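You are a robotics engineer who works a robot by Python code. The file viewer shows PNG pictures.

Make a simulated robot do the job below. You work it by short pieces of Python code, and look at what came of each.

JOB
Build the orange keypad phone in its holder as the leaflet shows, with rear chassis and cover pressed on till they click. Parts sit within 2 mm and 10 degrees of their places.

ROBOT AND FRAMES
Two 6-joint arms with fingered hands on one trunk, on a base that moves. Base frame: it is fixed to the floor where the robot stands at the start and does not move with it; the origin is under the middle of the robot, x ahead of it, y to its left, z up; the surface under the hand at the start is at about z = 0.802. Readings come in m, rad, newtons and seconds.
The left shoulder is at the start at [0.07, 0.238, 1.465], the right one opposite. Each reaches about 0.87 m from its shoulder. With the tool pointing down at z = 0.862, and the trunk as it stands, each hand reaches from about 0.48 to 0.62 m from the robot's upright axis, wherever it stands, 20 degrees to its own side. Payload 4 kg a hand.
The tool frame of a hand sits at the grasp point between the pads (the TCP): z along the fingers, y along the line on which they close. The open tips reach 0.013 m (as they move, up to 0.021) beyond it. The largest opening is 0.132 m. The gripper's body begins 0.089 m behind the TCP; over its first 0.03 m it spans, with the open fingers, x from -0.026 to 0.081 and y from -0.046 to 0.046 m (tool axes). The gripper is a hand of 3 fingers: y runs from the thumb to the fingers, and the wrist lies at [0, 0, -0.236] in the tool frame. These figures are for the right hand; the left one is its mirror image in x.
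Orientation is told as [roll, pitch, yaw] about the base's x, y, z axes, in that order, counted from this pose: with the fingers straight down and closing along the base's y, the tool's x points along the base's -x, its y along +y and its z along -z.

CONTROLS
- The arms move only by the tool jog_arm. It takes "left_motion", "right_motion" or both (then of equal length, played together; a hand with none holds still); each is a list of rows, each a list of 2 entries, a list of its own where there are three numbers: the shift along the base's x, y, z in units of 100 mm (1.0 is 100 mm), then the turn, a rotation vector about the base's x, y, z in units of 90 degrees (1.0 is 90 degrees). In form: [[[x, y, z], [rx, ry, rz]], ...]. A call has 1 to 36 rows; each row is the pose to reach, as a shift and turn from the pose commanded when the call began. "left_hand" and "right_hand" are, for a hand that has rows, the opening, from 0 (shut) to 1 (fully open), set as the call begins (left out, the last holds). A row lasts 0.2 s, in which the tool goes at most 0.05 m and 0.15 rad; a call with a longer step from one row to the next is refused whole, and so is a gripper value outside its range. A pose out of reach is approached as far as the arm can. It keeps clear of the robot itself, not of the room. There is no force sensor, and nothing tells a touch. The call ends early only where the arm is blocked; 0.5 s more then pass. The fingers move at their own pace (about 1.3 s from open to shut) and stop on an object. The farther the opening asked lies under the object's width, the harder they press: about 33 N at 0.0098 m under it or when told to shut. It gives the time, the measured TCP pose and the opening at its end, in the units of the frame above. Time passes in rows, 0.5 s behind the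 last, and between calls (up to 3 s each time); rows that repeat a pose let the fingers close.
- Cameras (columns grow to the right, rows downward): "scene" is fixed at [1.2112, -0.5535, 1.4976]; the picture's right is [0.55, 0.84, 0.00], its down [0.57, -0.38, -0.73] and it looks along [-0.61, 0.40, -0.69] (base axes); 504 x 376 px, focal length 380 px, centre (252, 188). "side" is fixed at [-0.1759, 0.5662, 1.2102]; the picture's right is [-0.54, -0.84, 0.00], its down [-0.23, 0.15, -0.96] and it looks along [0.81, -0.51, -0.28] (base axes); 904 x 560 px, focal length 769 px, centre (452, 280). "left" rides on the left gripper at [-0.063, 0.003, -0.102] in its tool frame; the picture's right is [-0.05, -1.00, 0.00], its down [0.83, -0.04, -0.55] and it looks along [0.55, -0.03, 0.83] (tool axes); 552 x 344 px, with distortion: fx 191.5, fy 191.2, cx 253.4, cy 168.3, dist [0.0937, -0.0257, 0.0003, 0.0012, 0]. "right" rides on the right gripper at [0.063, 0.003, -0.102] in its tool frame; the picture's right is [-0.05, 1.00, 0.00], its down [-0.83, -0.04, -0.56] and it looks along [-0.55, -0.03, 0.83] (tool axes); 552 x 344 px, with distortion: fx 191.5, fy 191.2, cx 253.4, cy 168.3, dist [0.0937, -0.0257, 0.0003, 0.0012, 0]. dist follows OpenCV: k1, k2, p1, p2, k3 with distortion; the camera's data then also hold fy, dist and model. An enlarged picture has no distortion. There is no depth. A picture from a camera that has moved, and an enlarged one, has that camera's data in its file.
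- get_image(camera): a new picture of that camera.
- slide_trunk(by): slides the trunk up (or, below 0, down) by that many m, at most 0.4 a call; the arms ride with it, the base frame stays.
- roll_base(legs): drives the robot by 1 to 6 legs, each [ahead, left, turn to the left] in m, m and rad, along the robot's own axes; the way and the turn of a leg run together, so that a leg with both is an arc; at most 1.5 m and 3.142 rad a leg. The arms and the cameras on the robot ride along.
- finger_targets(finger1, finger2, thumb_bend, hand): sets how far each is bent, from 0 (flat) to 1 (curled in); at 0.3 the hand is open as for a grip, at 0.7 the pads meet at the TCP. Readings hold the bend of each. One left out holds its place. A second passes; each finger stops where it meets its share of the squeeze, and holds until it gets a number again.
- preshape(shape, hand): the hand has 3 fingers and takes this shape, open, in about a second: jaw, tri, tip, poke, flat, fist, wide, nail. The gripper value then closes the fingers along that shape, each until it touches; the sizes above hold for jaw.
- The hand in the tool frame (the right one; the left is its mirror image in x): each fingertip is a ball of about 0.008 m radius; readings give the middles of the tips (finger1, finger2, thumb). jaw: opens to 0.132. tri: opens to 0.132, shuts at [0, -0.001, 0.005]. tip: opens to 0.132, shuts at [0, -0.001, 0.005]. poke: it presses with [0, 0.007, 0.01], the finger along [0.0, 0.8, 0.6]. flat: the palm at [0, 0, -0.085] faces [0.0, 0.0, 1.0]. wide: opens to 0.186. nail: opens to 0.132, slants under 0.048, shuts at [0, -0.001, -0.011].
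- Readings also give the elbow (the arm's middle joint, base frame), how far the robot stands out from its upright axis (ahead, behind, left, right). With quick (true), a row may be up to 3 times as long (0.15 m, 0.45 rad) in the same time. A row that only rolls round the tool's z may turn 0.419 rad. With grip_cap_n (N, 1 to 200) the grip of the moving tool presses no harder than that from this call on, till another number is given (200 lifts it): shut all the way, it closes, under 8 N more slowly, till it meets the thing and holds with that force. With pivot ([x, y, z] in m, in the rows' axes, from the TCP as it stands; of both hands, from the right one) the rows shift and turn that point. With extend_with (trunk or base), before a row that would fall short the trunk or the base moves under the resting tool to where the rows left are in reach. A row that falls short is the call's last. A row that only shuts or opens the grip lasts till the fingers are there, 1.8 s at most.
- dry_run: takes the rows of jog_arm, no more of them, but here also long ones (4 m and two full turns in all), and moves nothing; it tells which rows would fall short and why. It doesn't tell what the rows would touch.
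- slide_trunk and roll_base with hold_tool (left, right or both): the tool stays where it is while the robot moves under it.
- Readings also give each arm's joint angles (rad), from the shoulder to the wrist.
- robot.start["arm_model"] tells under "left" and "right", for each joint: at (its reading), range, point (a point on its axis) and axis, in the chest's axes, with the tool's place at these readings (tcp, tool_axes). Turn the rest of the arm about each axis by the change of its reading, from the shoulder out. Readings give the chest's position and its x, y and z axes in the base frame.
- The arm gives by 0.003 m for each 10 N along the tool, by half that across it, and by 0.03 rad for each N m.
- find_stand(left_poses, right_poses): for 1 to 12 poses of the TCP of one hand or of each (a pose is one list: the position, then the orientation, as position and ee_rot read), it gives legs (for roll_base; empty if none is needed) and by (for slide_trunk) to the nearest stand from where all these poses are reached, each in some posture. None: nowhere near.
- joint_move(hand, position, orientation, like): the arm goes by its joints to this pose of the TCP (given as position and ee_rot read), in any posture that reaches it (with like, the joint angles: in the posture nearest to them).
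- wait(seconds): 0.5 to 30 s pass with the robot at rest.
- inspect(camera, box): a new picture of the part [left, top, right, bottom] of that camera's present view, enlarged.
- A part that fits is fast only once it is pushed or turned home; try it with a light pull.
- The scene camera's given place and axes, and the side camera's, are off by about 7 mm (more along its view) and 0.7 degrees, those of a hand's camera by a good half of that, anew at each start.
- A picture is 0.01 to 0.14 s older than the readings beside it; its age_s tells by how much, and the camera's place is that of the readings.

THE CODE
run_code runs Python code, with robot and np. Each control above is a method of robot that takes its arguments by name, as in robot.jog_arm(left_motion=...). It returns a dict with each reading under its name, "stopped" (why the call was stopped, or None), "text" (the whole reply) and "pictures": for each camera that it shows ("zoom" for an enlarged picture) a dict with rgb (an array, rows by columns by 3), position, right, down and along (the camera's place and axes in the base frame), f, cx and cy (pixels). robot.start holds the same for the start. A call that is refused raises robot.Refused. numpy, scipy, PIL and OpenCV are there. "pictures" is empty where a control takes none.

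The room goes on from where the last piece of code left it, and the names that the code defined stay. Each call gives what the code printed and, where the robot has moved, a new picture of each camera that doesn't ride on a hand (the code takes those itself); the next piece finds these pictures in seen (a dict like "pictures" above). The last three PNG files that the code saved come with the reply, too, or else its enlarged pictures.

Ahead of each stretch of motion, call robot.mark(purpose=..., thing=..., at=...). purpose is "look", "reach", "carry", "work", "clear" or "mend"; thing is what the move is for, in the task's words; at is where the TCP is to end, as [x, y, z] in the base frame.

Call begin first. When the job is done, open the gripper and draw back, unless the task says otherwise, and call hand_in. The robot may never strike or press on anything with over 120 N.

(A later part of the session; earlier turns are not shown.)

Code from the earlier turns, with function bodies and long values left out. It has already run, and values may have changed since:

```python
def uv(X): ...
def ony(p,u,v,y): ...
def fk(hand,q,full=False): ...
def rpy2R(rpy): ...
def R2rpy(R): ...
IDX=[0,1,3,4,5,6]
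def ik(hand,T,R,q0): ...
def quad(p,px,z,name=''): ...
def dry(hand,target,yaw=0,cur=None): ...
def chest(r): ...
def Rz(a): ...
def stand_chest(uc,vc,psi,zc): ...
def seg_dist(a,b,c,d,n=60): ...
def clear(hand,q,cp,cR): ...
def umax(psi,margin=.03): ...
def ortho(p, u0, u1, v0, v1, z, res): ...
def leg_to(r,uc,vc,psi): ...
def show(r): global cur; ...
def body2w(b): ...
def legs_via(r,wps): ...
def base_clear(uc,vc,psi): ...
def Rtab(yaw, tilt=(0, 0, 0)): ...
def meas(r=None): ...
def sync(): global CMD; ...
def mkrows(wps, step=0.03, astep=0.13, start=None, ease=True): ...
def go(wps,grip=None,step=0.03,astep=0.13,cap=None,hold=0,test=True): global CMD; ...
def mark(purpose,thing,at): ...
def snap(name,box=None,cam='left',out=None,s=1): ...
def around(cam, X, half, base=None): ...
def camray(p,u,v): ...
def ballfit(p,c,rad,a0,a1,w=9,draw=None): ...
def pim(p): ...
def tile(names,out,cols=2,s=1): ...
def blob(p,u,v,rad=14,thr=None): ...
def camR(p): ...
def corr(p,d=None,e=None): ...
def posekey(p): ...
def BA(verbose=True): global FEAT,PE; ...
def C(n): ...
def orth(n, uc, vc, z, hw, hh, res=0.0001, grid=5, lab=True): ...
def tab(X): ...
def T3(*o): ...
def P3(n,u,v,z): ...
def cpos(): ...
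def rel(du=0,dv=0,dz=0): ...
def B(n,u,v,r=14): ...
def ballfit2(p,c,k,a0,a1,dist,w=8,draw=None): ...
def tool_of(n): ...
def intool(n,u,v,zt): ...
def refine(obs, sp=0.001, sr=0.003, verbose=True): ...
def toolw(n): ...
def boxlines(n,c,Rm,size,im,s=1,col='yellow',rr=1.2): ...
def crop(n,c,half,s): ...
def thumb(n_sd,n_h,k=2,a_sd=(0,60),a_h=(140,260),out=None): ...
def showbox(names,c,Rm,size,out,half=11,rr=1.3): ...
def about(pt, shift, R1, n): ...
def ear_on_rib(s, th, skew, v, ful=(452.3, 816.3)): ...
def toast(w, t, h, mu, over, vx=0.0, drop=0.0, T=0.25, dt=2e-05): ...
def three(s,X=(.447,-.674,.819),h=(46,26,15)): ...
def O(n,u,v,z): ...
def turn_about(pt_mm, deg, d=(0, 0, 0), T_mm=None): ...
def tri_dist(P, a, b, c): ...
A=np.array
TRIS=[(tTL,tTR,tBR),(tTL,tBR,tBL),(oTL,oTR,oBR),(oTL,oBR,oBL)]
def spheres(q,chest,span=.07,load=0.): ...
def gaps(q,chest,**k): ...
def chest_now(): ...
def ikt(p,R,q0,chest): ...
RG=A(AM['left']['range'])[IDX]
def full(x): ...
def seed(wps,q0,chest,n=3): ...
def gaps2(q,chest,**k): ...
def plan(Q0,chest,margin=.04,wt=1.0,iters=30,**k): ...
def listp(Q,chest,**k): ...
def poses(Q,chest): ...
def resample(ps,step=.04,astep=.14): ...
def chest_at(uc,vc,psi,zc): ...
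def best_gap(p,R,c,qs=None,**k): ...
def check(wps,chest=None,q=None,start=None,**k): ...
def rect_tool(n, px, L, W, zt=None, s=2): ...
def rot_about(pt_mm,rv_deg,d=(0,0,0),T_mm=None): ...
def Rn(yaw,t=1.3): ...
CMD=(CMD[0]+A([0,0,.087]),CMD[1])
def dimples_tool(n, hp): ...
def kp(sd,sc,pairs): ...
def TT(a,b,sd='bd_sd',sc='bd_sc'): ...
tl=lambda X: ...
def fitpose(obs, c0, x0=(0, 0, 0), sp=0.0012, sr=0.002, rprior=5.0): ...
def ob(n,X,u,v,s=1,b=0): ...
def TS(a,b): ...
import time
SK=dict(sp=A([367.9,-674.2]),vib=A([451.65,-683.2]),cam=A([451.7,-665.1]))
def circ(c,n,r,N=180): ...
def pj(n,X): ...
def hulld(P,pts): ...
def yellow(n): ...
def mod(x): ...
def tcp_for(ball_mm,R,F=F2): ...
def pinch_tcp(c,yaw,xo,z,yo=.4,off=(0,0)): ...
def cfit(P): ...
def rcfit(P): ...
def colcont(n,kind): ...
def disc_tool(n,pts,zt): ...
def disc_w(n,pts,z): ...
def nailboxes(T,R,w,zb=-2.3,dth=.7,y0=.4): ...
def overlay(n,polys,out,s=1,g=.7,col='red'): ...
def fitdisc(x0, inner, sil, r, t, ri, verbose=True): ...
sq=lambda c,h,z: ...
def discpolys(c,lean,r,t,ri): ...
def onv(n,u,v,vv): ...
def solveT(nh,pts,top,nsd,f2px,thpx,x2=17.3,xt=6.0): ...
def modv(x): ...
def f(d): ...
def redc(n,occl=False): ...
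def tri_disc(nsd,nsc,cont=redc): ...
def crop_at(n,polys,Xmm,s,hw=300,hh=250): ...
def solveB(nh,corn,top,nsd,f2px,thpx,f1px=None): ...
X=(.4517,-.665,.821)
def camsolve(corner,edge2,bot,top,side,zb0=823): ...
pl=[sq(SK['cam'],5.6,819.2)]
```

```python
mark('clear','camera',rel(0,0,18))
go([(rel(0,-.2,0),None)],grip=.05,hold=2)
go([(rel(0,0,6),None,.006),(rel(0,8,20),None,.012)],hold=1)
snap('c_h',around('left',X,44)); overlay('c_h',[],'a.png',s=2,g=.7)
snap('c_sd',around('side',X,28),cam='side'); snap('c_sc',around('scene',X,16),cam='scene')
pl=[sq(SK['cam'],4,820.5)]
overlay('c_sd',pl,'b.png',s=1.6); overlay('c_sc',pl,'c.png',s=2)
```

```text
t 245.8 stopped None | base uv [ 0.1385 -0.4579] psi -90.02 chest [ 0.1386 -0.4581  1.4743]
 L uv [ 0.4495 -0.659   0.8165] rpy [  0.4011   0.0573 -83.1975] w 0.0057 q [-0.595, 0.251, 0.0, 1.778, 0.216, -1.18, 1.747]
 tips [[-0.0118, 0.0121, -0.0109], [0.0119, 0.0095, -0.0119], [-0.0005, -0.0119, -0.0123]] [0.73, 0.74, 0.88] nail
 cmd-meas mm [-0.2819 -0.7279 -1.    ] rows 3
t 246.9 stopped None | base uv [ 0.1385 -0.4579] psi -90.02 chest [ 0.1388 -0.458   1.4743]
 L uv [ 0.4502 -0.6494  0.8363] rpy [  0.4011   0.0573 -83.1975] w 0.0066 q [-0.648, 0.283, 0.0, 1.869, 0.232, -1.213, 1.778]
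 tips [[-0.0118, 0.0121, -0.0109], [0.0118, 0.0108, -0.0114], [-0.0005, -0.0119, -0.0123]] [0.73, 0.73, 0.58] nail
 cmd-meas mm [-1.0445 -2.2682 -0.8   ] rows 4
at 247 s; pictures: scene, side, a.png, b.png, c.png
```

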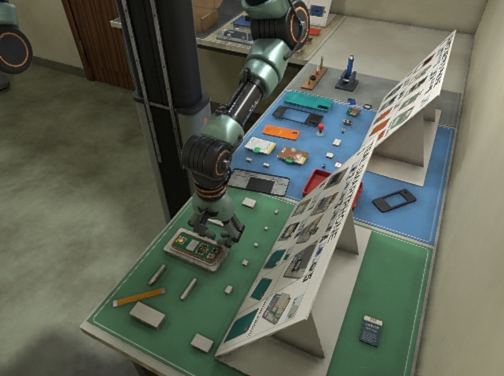

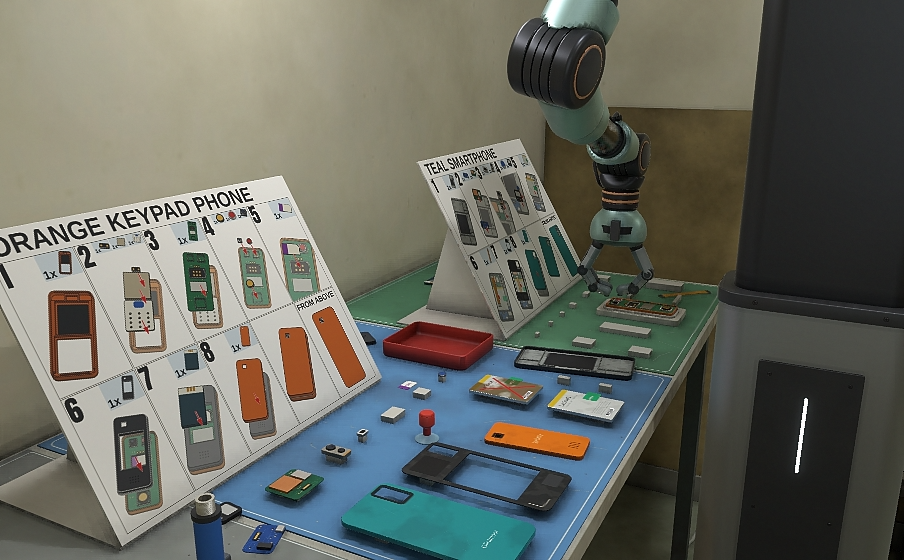

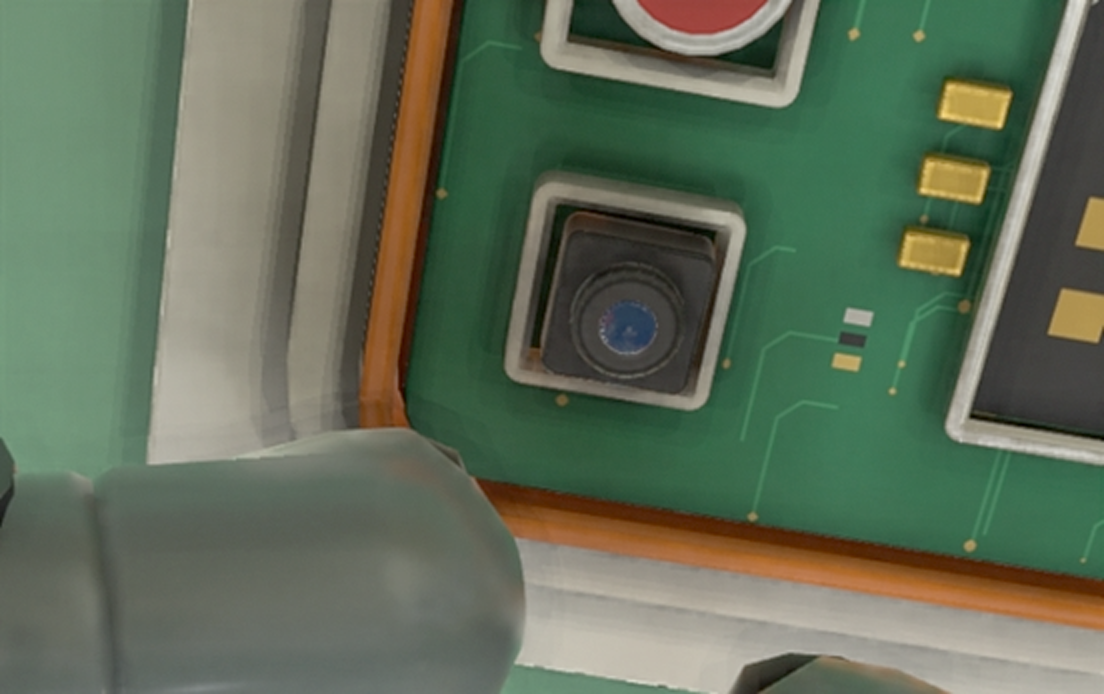

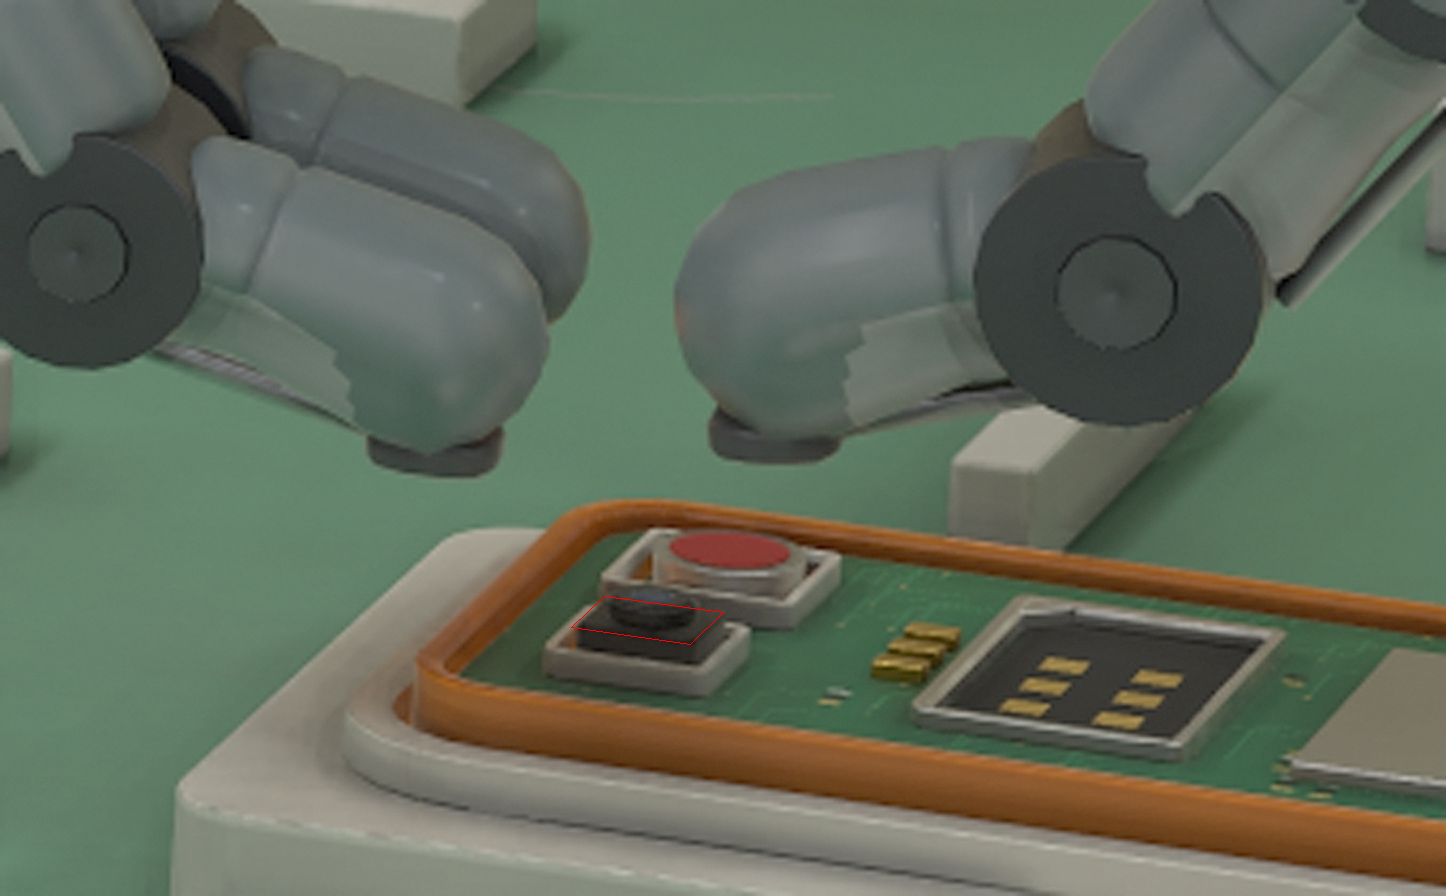

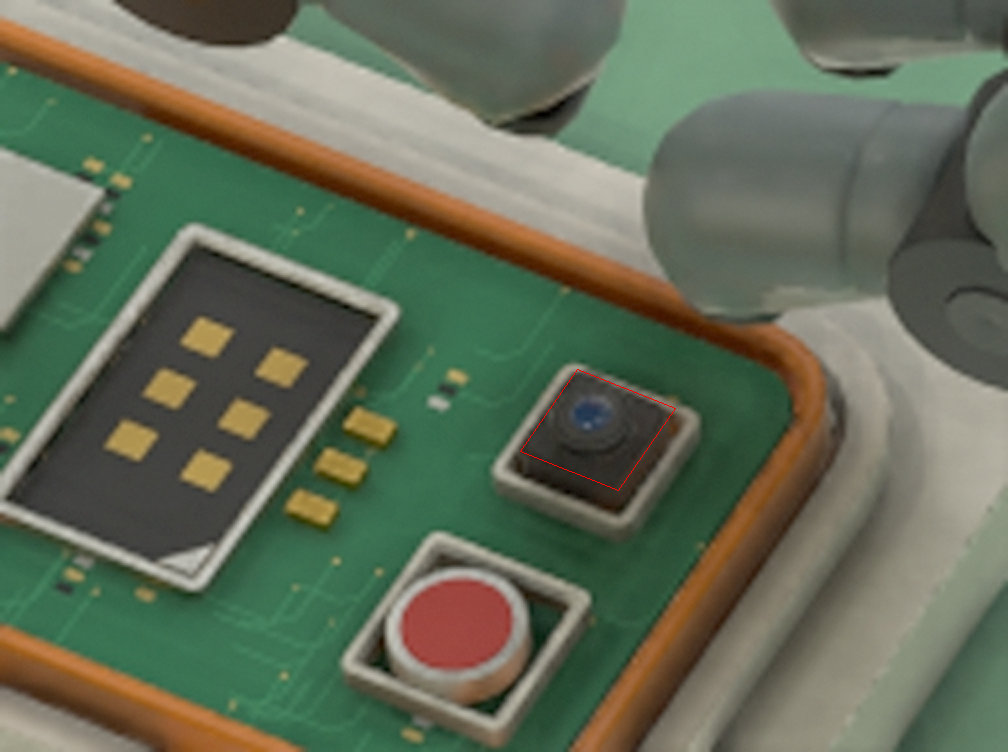

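```python
snap('lf6',[70,345,240,540],cam='side',out='a.png',s=2)
snap('lf8',[215,285,385,460],cam='side',out='b.png',s=2)
Xs=(.615,-.234,.806)
snap('sim_sd',around('side',Xs,36),cam='side'); snap('sim_sc',around('scene',Xs,16),cam='scene')
tile([overlay('sim_sd',[],None,s=1),overlay('sim_sc',[],None,s=1.6)],'c.png')
```

```text
c.png tile size 904 602
at 247 s; pictures: a.png, b.png, c.png
```

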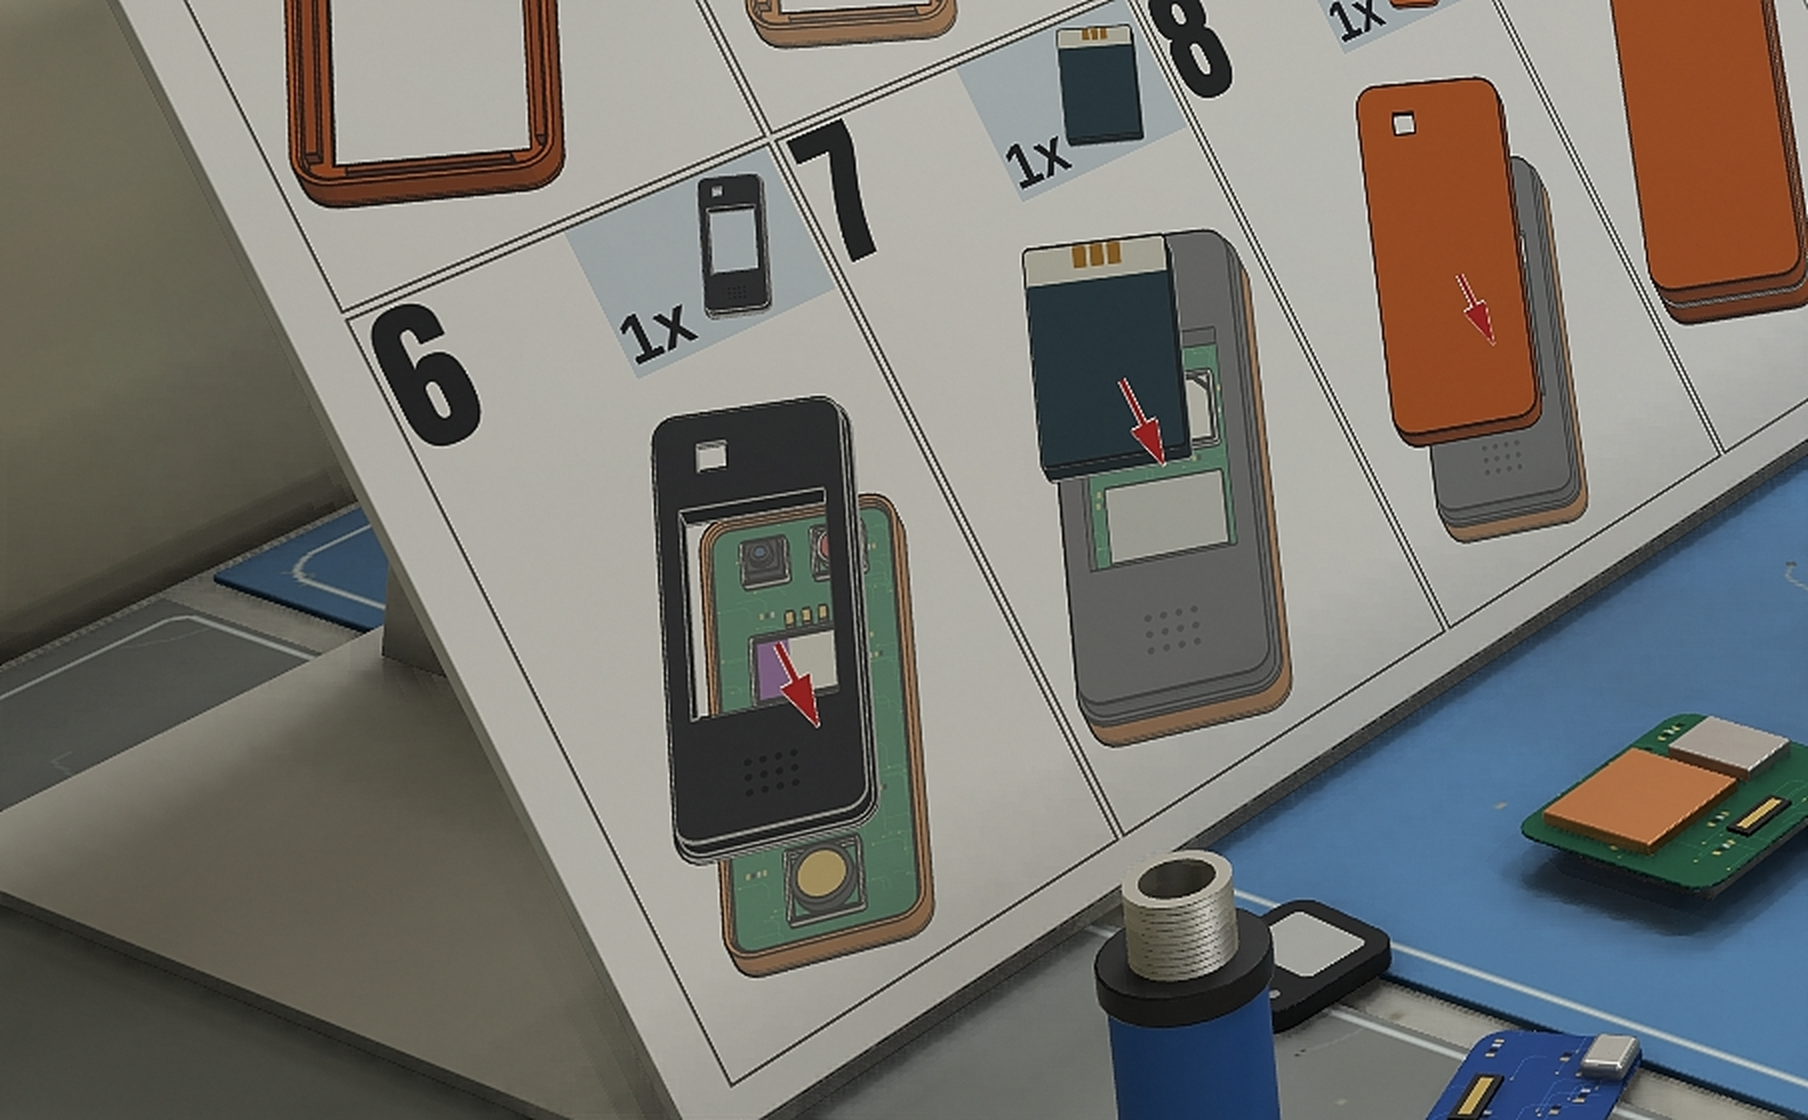

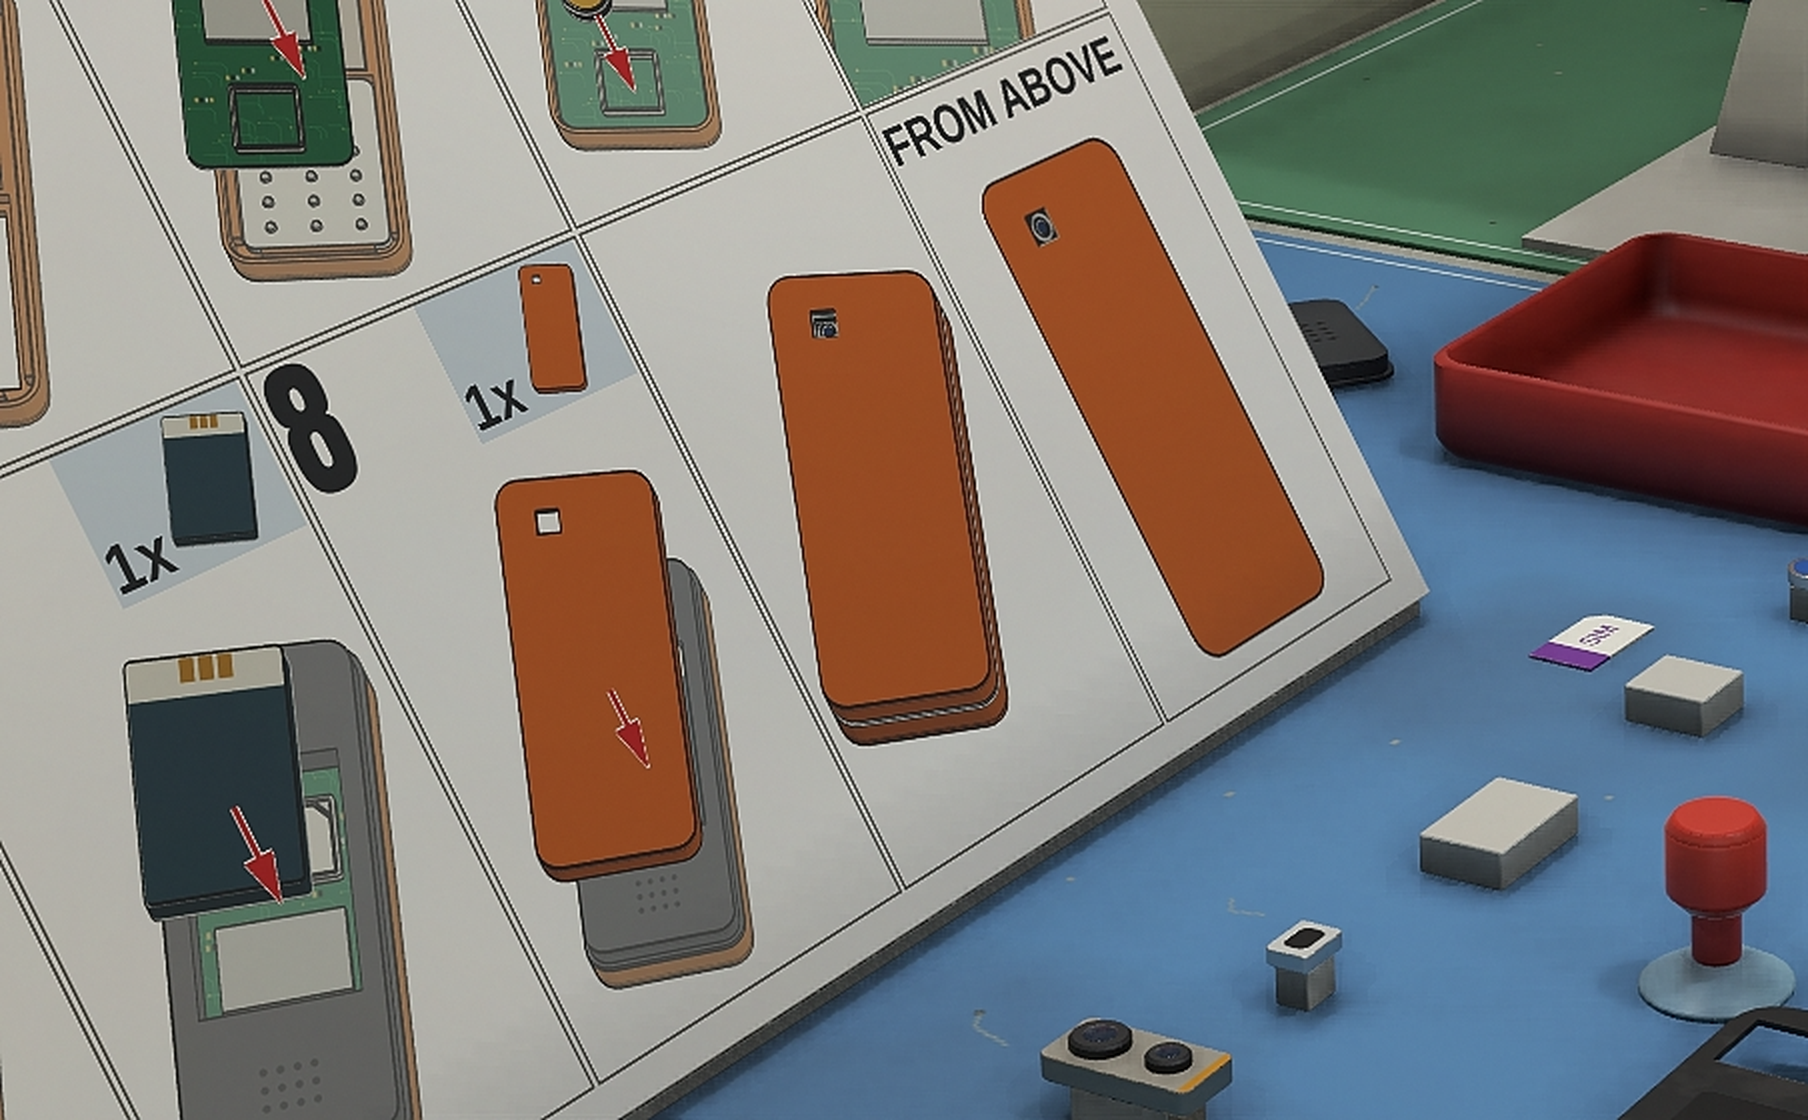

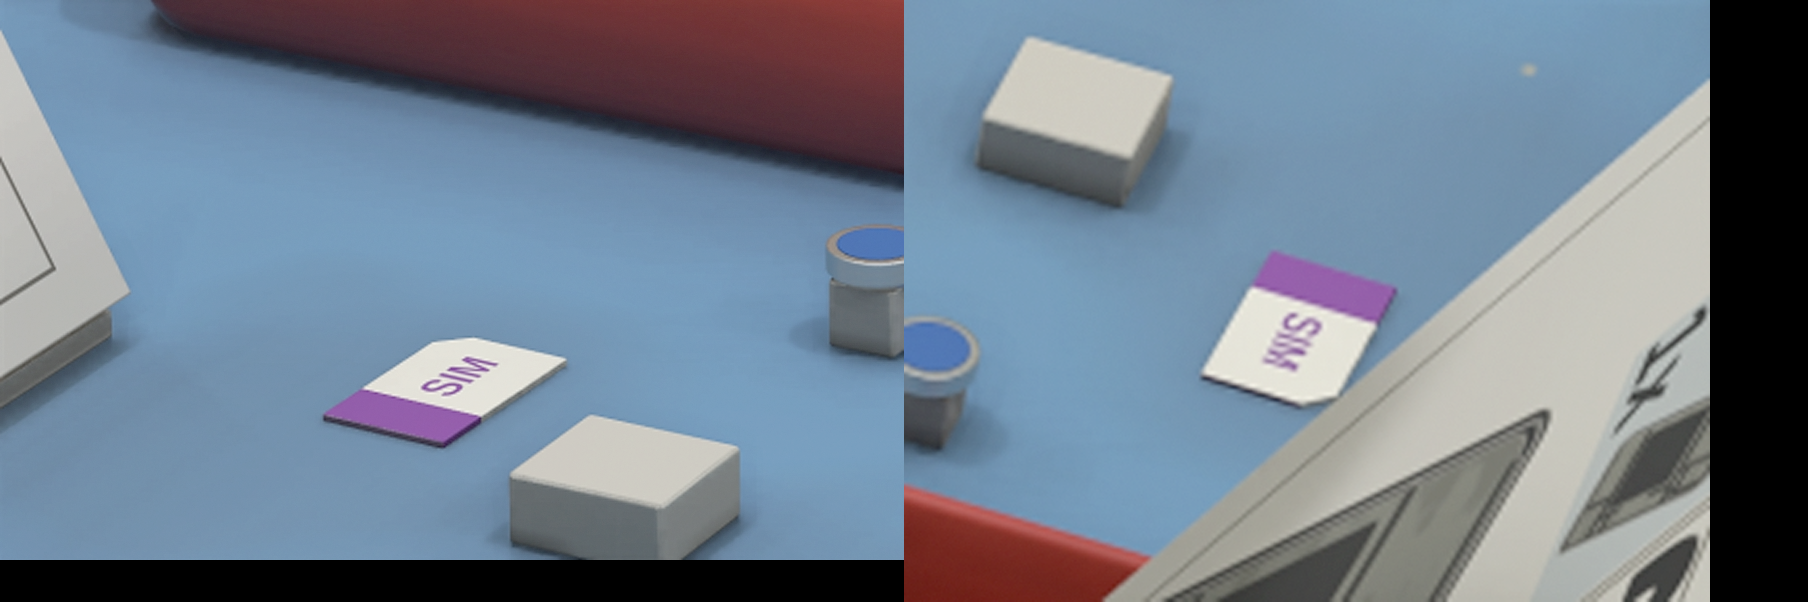

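```python
sc=lambda u,v:((u-904)/1.6,v/1.6)
def tt(a,b): 
    X,e=T3(('sim_sd',*a),('sim_sc',*sc(*b))); print(X.round(2),e); return X
SIMc=A([tt((323,415),(1397,289)),tt((444,442),(1273,251)),tt((567,358),(1202,376)),tt((474,337),(1303,404)),tt((432,341),(1338,396))])
print('block');BL=A([tt((510,476),(1172,76)),tt((661,507),(1030,36)),tt((739,447),(984,118)),tt((590,415),(1129,157))])
print('blue vib'); tt((878,243),(932,348))
print('leaflet corner',P3('sim_sd',111,337,.802).round(1),onv('sim_sd',129,292,-225))
d=SIMc[2]-SIMc[1]; print('long',np.linalg.norm(d),np.degrees(np.arctan2(d[1],d[0]))); d=SIMc[0]-SIMc[1]; print('short',np.linalg.norm(d),np.degrees(np.arctan2(d[1],d[0])),'centre',(SIMc[0]+SIMc[2])/2)
print(len(TRIS)); print(A(TRIS).round(3))
sA=snap('all_sd',None,cam='side'); sB=snap('all_sc',[200,60,460,254],cam='scene',out='a.png',s=3)
```

```text
[ 617.85 -226.4   801.92] [0.02 0.02]
[ 603.05 -225.97  802.02] [0.11 0.11]
[ 602.34 -250.92  802.04] [0.01 0.01]
[ 613.97 -251.07  802.17] [0.14 0.14]
[ 617.23 -247.99  802.2 ] [0.02 0.02]
block
[ 584.82 -208.31  808.82] [0. 0.]
[ 567.55 -208.37  808.95] [0.18 0.18]
[ 567.55 -225.15  808.88] [0.03 0.03]
[ 584.88 -225.07  808.98] [0.04 0.04]
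blue vib
[ 575.99 -271.75  812.5 ] [0.09 0.09]
leaflet corner [ 648.5 -233.7  802. ] [ 640.56 -225.    811.96]
long 24.96010817284251 -91.63002116042485
short 14.806582995411263 -1.6642065070565621 centre [ 610.095 -238.66   801.98 ]
8
[[[ 0.713 -0.45   1.065]
  [ 0.716 -0.865  1.066]
  [ 0.565 -0.866  0.803]]

 [[ 0.713 -0.45   1.065]
  [ 0.565 -0.866  0.803]
  [ 0.56  -0.45   0.803]]

 [[ 0.79   0.2    1.065]
  [ 0.795 -0.225  1.065]
  [ 0.64  -0.225  0.803]]

 [[ 0.79   0.2    1.065]
  [ 0.64  -0.225  0.803]
  [ 0.635  0.2    0.803]]

 [[ 0.6   -0.53   0.803]
  [ 0.742 -0.53   0.803]
  [ 0.68  -0.53   1.   ]]

 [[ 0.6   -0.785  0.803]
  [ 0.742 -0.785  0.803]
  [ 0.68  -0.785  1.   ]]

 [[ 0.68  -0.15   0.803]
  [ 0.822 -0.15   0.803]
  [ 0.76  -0.15   1.   ]]

 [[ 0.68   0.12   0.803]
  [ 0.822  0.12   0.803]
  [ 0.76   0.12   1.   ]]]
at 247 s; pictures: a.png
```

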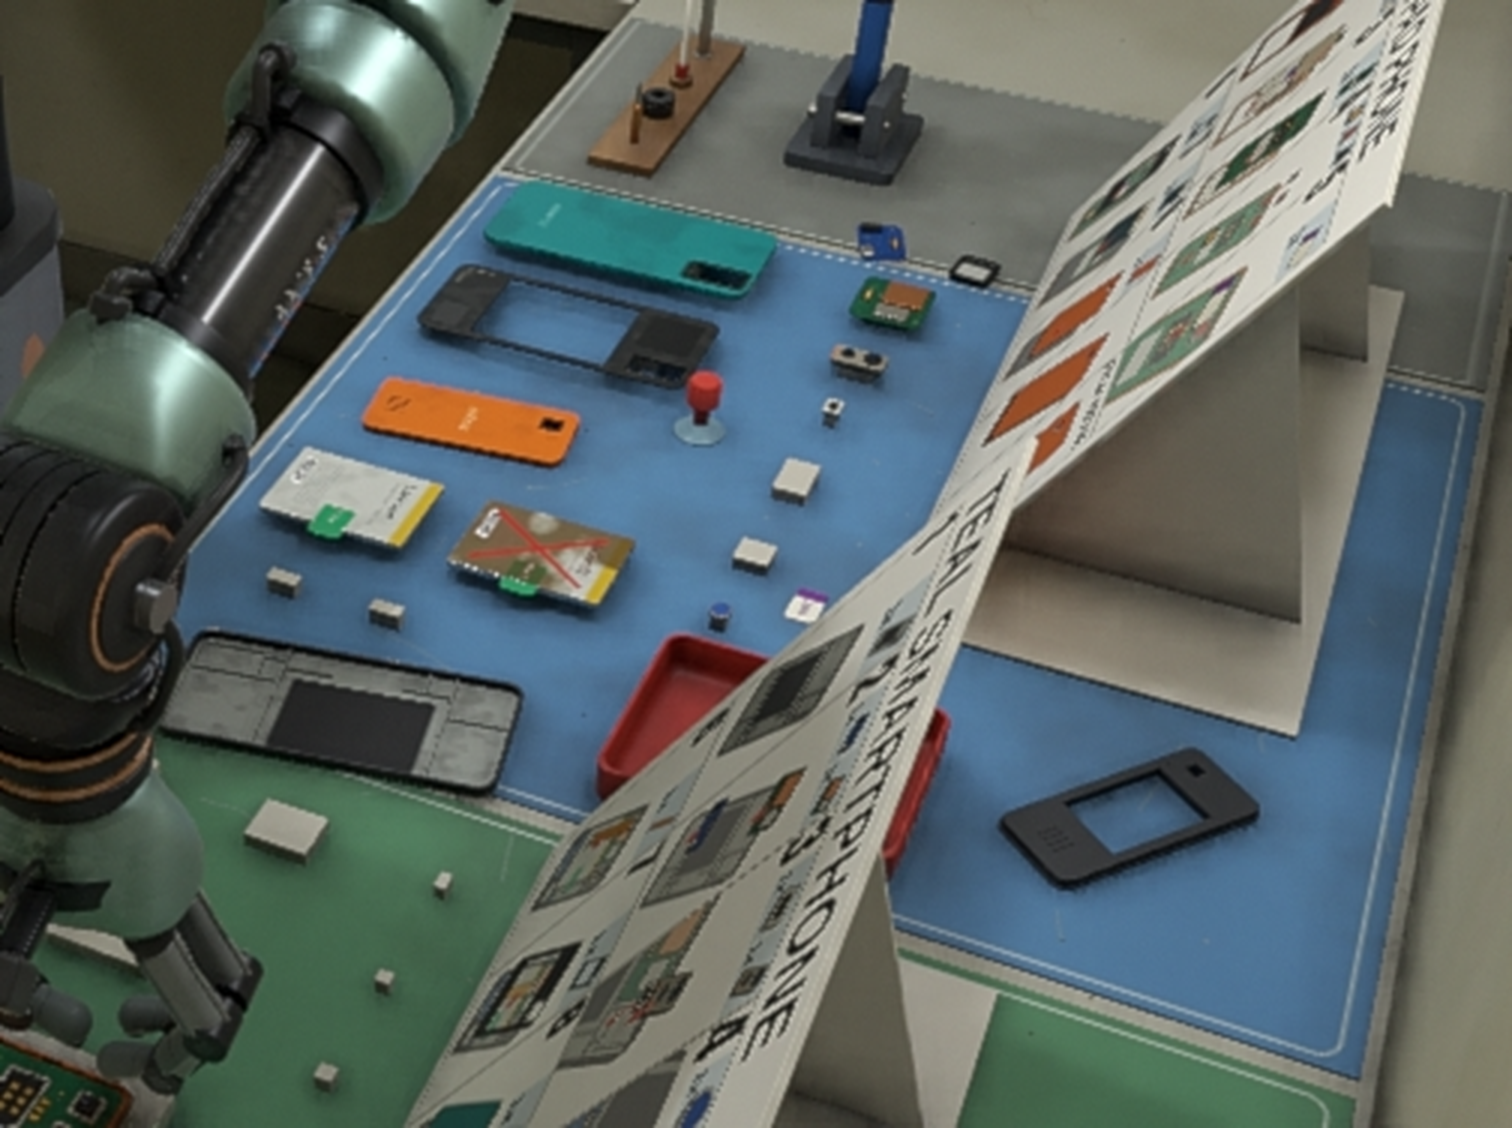

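```python
print(RG, IDX)
TG=dict(sim=((.604,-.2387,.798),-181.6),simp=((.418,-.674,.816),-180),ch=((.785,-.317,.800),-129),hs=((.409,-.674,.822),-180),hsU=((.409,-.674,.88),-180),cov=((.407,-.169,.808),-180),covU=((.407,-.169,.87),-180),chU=((.785,-.317,.86),-129))
def reach(c,key,qs=None):
    p,y=TG[key]; best=None
    for q0 in ([-.5,.5,0,1.6,.4,-1.1,.3],[-.9,.3,0,1.6,.3,-.7,0]):
        q,e=ikt(p,Rtab(y),A(q0),c)
        if e<2e-4:
            m=np.min(np.minimum(q[IDX]-RG[:,0],RG[:,1]-q[IDX])); g=gaps2(q,c,span=.06)[0]; n=len(g)//3
            return m,g[:25].min(),q
    return -1,-1,q
t0=time.time(); res=[]
for psi in (-90,-75,-60,-45,-35):
    for vc in np.arange(-.62,-.1,.04):
        ok=[uc for uc in np.arange(-.05,.25,.01) if min(base_clear(uc,vc,psi)[0]-.018,base_clear(uc,vc,psi)[1]-.02)>0]
        if not ok: continue
        uc=max(ok)
        for zc in (1.47,1.40,1.33):
            c=chest_at(uc,vc,psi,zc); o={}
            for k in TG:
                o[k]=reach(c,k)
                if o[k][0]<0 and k in('sim','simp'): break
            if len(o)==len(TG): res.append((psi,round(vc,2),round(uc,2),zc,{k:(round(v[0],2),round(v[1],3)) for k,v in o.items()}))
print(time.time()-t0)
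for r in res:
    if sum(v[0]>.03 for v in r[4].values())>=6: print(r[:4],' '.join('%s %.2f/%.3f'%(k,*v) for k,v in r[4].items()))
```

```text
[[-1.1519  2.9671]
 [-0.4014  1.42  ]
 [ 0.0349  2.5133]
 [-2.8623  2.8623]
 [-2.0071  2.0071]
 [-3.002   3.002 ]] [0, 1, 3, 4, 5, 6]
14.60845685005188
(-90, np.float64(-0.18), np.float64(0.07), 1.47) sim 0.26/0.041 simp 0.60/0.142 ch -1.00/-1.000 hs 0.58/0.153 hsU 0.54/0.182 cov 0.05/0.214 covU -1.00/-1.000 chU 0.41/0.045
(-90, np.float64(-0.14), np.float64(0.07), 1.47) sim 0.35/0.041 simp 0.30/0.142 ch -1.00/-1.000 hs 0.45/0.153 hsU 0.59/0.182 cov 0.13/0.214 covU -1.00/-1.000 chU 0.45/0.045
(-75, np.float64(-0.38), np.float64(0.15), 1.47) sim 0.07/0.041 simp 0.25/0.142 ch 0.53/0.037 hs 0.22/0.153 hsU 0.18/0.182 cov -1.00/-1.000 covU -1.00/-1.000 chU 0.20/0.045
(-75, np.float64(-0.34), np.float64(0.13), 1.47) sim 0.15/0.041 simp 0.29/0.142 ch 0.57/0.035 hs 0.26/0.153 hsU 0.24/0.182 cov -1.00/-1.000 covU -1.00/-1.000 chU 0.34/0.045
(-75, np.float64(-0.3), np.float64(0.11), 1.47) sim 0.25/0.041 simp 0.32/0.142 ch 0.61/0.036 hs 0.30/0.153 hsU 0.28/0.182 cov -1.00/-1.000 covU -1.00/-1.000 chU 0.40/0.045
(-75, np.float64(-0.26), np.float64(0.1), 1.47) sim 0.35/0.041 simp 0.33/0.142 ch 0.64/0.035 hs 0.31/0.153 hsU 0.29/0.182 cov 0.06/0.214 covU -1.00/-1.000 chU 0.46/0.045
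(-75, np.float64(-0.26), np.float64(0.1), 1.4) sim 0.06/0.041 simp 0.31/0.142 ch 0.43/0.024 hs 0.29/0.153 hsU 0.27/0.182 cov -1.00/-1.000 covU -1.00/-1.000 chU 0.10/0.045
(-75, np.float64(-0.22), np.float64(0.09), 1.47) sim 0.47/0.041 simp 0.33/0.142 ch 0.48/0.037 hs 0.32/0.153 hsU 0.30/0.182 cov 0.14/0.214 covU -1.00/-1.000 chU 0.53/0.045
(-75, np.float64(-0.22), np.float64(0.09), 1.4) sim 0.21/0.041 simp 0.32/0.142 ch 0.50/0.023 hs 0.30/0.153 hsU 0.29/0.182 cov -1.00/-1.000 covU -1.00/-1.000 chU 0.26/0.043
(-75, np.float64(-0.18), np.float64(0.08), 1.4) sim 0.37/0.041 simp 0.33/0.142 ch 0.57/0.024 hs 0.31/0.153 hsU 0.30/0.182 cov 0.08/0.214 covU -1.00/-1.000 chU 0.39/0.039
(-60, np.float64(-0.34), np.float64(0.1), 1.47) sim 0.50/0.041 simp 0.14/0.142 ch 0.61/0.039 hs 0.12/0.153 hsU 0.07/0.182 cov 0.08/0.214 covU -1.00/-1.000 chU 0.61/0.045
(-60, np.float64(-0.3), np.float64(0.08), 1.47) sim 0.64/0.041 simp 0.16/0.142 ch -1.00/-1.000 hs 0.14/0.153 hsU 0.10/0.182 cov 0.17/0.214 covU 0.01/0.245 chU 0.69/0.045
(-60, np.float64(-0.3), np.float64(0.08), 1.4) sim 0.44/0.041 simp 0.12/0.142 ch 0.67/0.030 hs 0.09/0.153 hsU 0.05/0.182 cov -1.00/-1.000 covU -1.00/-1.000 chU 0.53/0.042
(-60, np.float64(-0.26), np.float64(0.09), 1.4) sim 0.56/0.041 simp 0.09/0.142 ch 0.74/0.028 hs 0.07/0.153 hsU 0.03/0.182 cov 0.10/0.214 covU -1.00/-1.000 chU 0.62/0.039
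(-60, np.float64(-0.22), np.float64(0.09), 1.4) sim 0.69/0.041 simp 0.10/0.142 ch 0.75/0.028 hs 0.08/0.153 hsU 0.04/0.182 cov 0.21/0.214 covU 0.11/0.245 chU 0.59/0.038
(-60, np.float64(-0.18), np.float64(0.07), 1.33) sim 0.61/0.041 simp 0.09/0.142 ch 0.57/0.020 hs 0.07/0.153 hsU 0.04/0.182 cov 0.18/0.214 covU -1.00/-1.000 chU 0.41/0.034
at 247 s; pictures: none, as the robot has not moved
```

```python
for wps in ([(.085,-.22,-75)],[(.108,-.39,-86),(.085,-.22,-75)]):
    legs,tr=legs_via(cur,wps); cl=A([base_clear(*t) for t in tr]); print(np.round(legs,3),cl.min(0).round(3),tr[cl[:,0].argmin()].round(3),'start',np.round(base_clear(.1385,-.458,-90),3))
snap('tr_sd',[370,305,510,392],cam='side',out='a.png')
snap('tr_sc',[295,155,385,222],cam='scene',out='b.png',s=2)
```

```text
[[-0.244 -0.022  0.262]] [0.003 0.061] [  0.12   -0.337 -82.508] start [0.031 0.06 ]
[[-0.069 -0.028  0.07 ]
 [-0.172  0.005  0.192]] [0.017 0.061] [  0.105  -0.339 -82.7  ] start [0.031 0.06 ]
at 247 s; pictures: a.png, b.png
```

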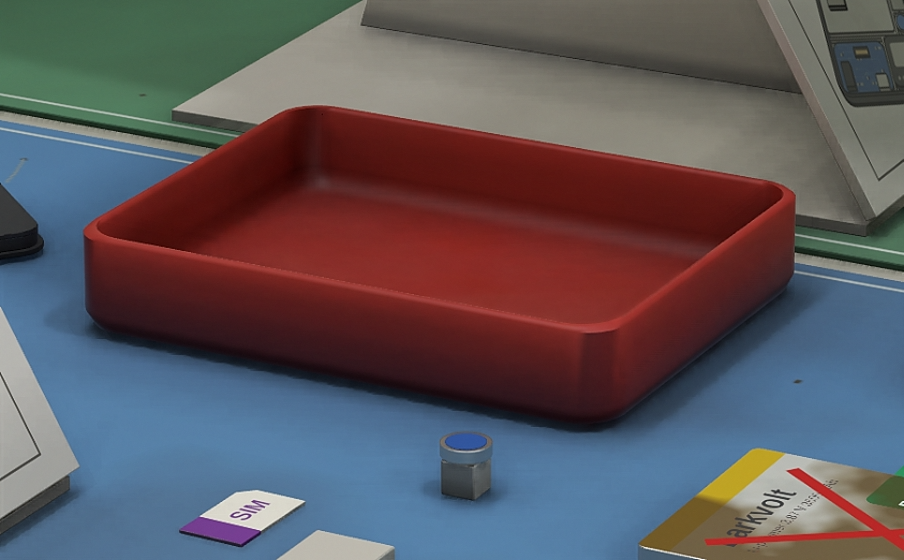

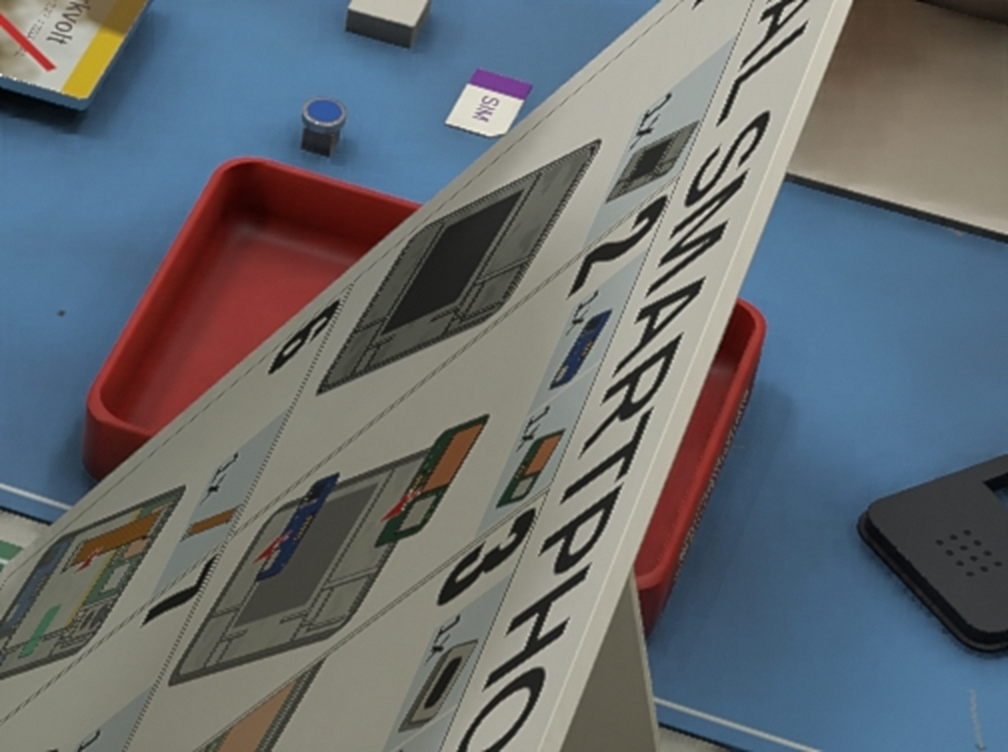

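```python
print('tray bottom near edge',[P3('tr_sd',u,v,.8012).round(1) for u,v in ((110,335),(340,380),(580,424))])
print('tray top',T3(('tr_sd',600,329),('tr_sc',232/2,160/2)),T3(('tr_sd',88,232),('tr_sc',760/2,310/2)))
print([P3('tr_sd',u,v,.8235).round(1) for u,v in ((110,250),(340,292),(570,332))],[P3('tr_sc',u/2,v/2,.8235).round(1) for u,v in ((270,159),(410,201))])
for wps in ([(.095,-.38,-86),(.08,-.22,-75)],[(.09,-.36,-85),(.078,-.22,-75)]):
    legs,tr=legs_via(cur,wps); cl=A([base_clear(*t) for t in tr]); print(np.round(legs,3),cl.min(0).round(3),tr[cl[:,0].argmin()].round(3),cl[-1].round(3))
for zc in (1.47,1.44,1.41):
    c=chest_at(.08,-.22,-75,zc); print(zc,' '.join('%s %.2f/%.3f'%(k,*reach(c,k)[:2]) for k in TG))
print(reach(chest_at(.08,-.22,-75,1.44),'sim')[2].round(2),reach(chest_at(.08,-.22,-75,1.44),'simp')[2].round(2),reach(chest_at(.08,-.22,-75,1.44),'ch')[2].round(2))
```

```text
tray bottom near edge [array([ 688.2, -313.9,  801.2]), array([ 629.2, -313.9,  801.2]), array([ 571.3, -315.3,  801.2])]
tray top (array([ 565.08, -313.19,  824.66]), array([0.49, 0.49])) (array([ 693.11, -313.16,  825.23]), array([0.26, 0.26]))
[array([ 684.8, -309.4,  823.5]), array([ 626.8, -309.9,  823.5]), array([ 571.8, -311.4,  823.5])] [array([ 572.5, -307.8,  823.5]), array([ 607.9, -308.4,  823.5])]
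[[-0.079 -0.041  0.07 ]
 [-0.161  0.012  0.192]] [0.025 0.062] [  0.094  -0.34  -83.25 ] [0.036 0.137]
[[-0.1   -0.044  0.088]
 [-0.14   0.013  0.175]] [0.028 0.062] [  0.09   -0.339 -83.5  ] [0.038 0.139]
1.47 sim 0.48/0.041 simp 0.35/0.142 ch 0.29/0.039 hs 0.33/0.153 hsU 0.32/0.182 cov 0.15/0.214 covU -1.00/-1.000 chU 0.54/0.045
1.44 sim 0.38/0.041 simp 0.35/0.142 ch 0.62/0.032 hs 0.33/0.153 hsU 0.32/0.182 cov 0.07/0.214 covU -1.00/-1.000 chU 0.44/0.045
1.41 sim 0.26/0.041 simp 0.34/0.142 ch 0.54/0.027 hs 0.32/0.153 hsU 0.31/0.182 cov -1.00/-1.000 covU -1.00/-1.000 chU 0.33/0.044
[-0.77  0.85  0.    1.58  0.85 -0.8  -0.29] [ 0.44 -0.06  0.    0.87 -0.05 -1.31 -0.22] [-0.01  0.8   0.    0.71  1.02 -1.01 -0.07]
at 247 s; pictures: none, as the robot has not moved
```

```python
SIMC=A([610.0,-238.6]); ps=pinch_tcp(SIMC,-179,6.4,798,yo=0)
mark('reach','SIM card',ps)
legs,tr=legs_via(cur,[(.093,-.37,-86),(.08,-.22,-75)])
r=robot.roll_base(legs=[list(map(float,l)) for l in legs]); show(r); print(r['text'][:300]); sync(); print(cpos())
```

```text
t 249.6 stopped None | base uv [ 0.0761 -0.2223] psi -75.12 chest [ 0.0803 -0.2184  1.4741]
 L uv [ 0.4304 -0.3247  0.8357] rpy [  0.6303   0.     -67.8423] w 0.0066 q [-0.648, 0.279, 0.0, 1.871, 0.225, -1.216, 1.789]
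 tips [[-0.0118, 0.0121, -0.0109], [0.0118, 0.0108, -0.0114], [-0.0005, -0.0119, -0.0123]] [0.73, 0.73, 0.58] nail
time: 249.6
left_position: [0.5358, -0.0604, 0.8357]
left_ee_rot: [0.011, 0.0, -0.65]
left_width: 0.0066
left_shape: nail
left_bend: [0.73, 0.73, 0.58]
left_fingertips: [[-0.0118, 0.0121, -0.0109], [0.0118, 0.0108, -0.0114], [-0.0005, -0.0119, -0.0123]]
left_joint angles: [-0.648, 0.279, 0.0, 1.871,
[ 0.4304 -0.3247  0.8357]
at 250 s; pictures: scene, side
```

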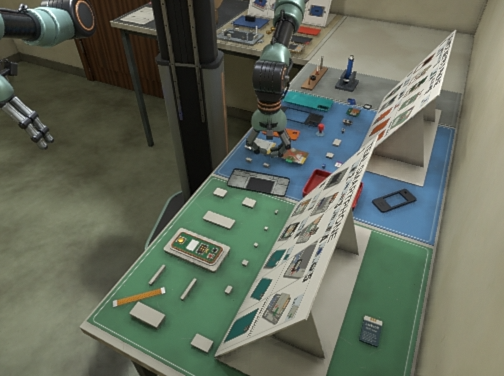

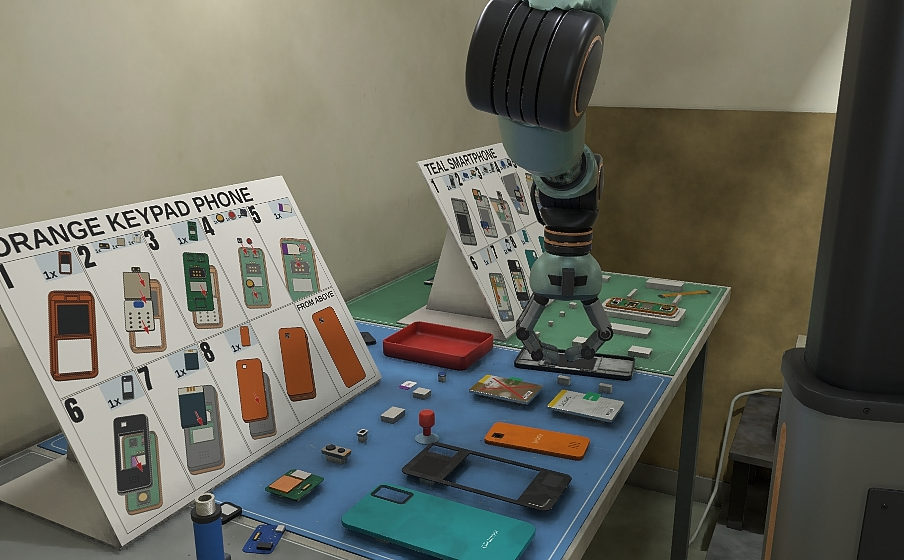

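```python
Rs=Rn(-179,.7); ps=pinch_tcp(SIMC,-179,6.4,798,yo=0)
wps=[(A([.56,-.262,.850]),Rn(-158,.7),.02),(ps+[0,0,.046],Rs,.018)]
check(wps,span=.062)
check([(ps,Rs)],chest=(chest_now()[0]-[0,0,.034],chest_now()[1]),start=(ps+[0,0,.012],Rs),span=.062)
go(wps,grip=.195,astep=.149)
r=robot.slide_trunk(by=-.034); show(r); CMD=(CMD[0]+[0,0,-.034],CMD[1])
X=(.610,-.2386,.803)
snap('m_h',around('left',X,56),out='a.png',s=2)
snap('m_sd',around('side',X,48),cam='side'); overlay('m_sd',[],'b.png',s=1.6)
snap('m_sc',around('scene',X,20),cam='scene'); overlay('m_sc',[],'c.png',s=2)
```

```text
leaf 0.046 (array([ 0.604, -0.239,  0.844]), np.int64(43)) wall 0.243 (array([ 0.604, -0.239,  0.844]), np.int64(19)) end q [-0.82  0.91  0.    1.62  0.87 -0.77 -0.19]
leaf 0.025 (array([ 0.604, -0.239,  0.798]), np.int64(43)) wall 0.243 (array([ 0.604, -0.239,  0.798]), np.int64(19)) end q [-0.78  0.85  0.    1.57  0.86 -0.78 -0.24]
t 253.4 stopped None | base uv [ 0.0762 -0.2225] psi -75.12 chest [ 0.0816 -0.2193  1.4742]
 L uv [ 0.6044 -0.2382  0.8448] rpy [   0.8021    0.     -178.8242] w 0.0247 q [-0.841, 0.918, 0.0, 1.63, 0.871, -0.752, -0.176]
 tips [[-0.0118, 0.021, -0.0111], [0.0119, 0.0212, -0.0109], [-0.0002, -0.0226, -0.012]] [0.68, 0.67, 0.5] nail
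 cmd-meas mm [-0.7927 -0.4738 -0.8   ] rows 14
t 254.5 stopped None | base uv [ 0.0762 -0.2225] psi -75.12 chest [ 0.0811 -0.2205  1.4421]
 L uv [ 0.6016 -0.239   0.81  ] rpy [   0.8021    0.     -178.8242] w 0.0247 q [-0.834, 0.906, 0.0, 1.625, 0.864, -0.756, -0.183]
 tips [[-0.0118, 0.021, -0.0111], [0.0119, 0.0212, -0.0109], [-0.0002, -0.0226, -0.012]] [0.68, 0.67, 0.5] nail
at 254 s; pictures: scene, side, a.png, b.png, c.png
```

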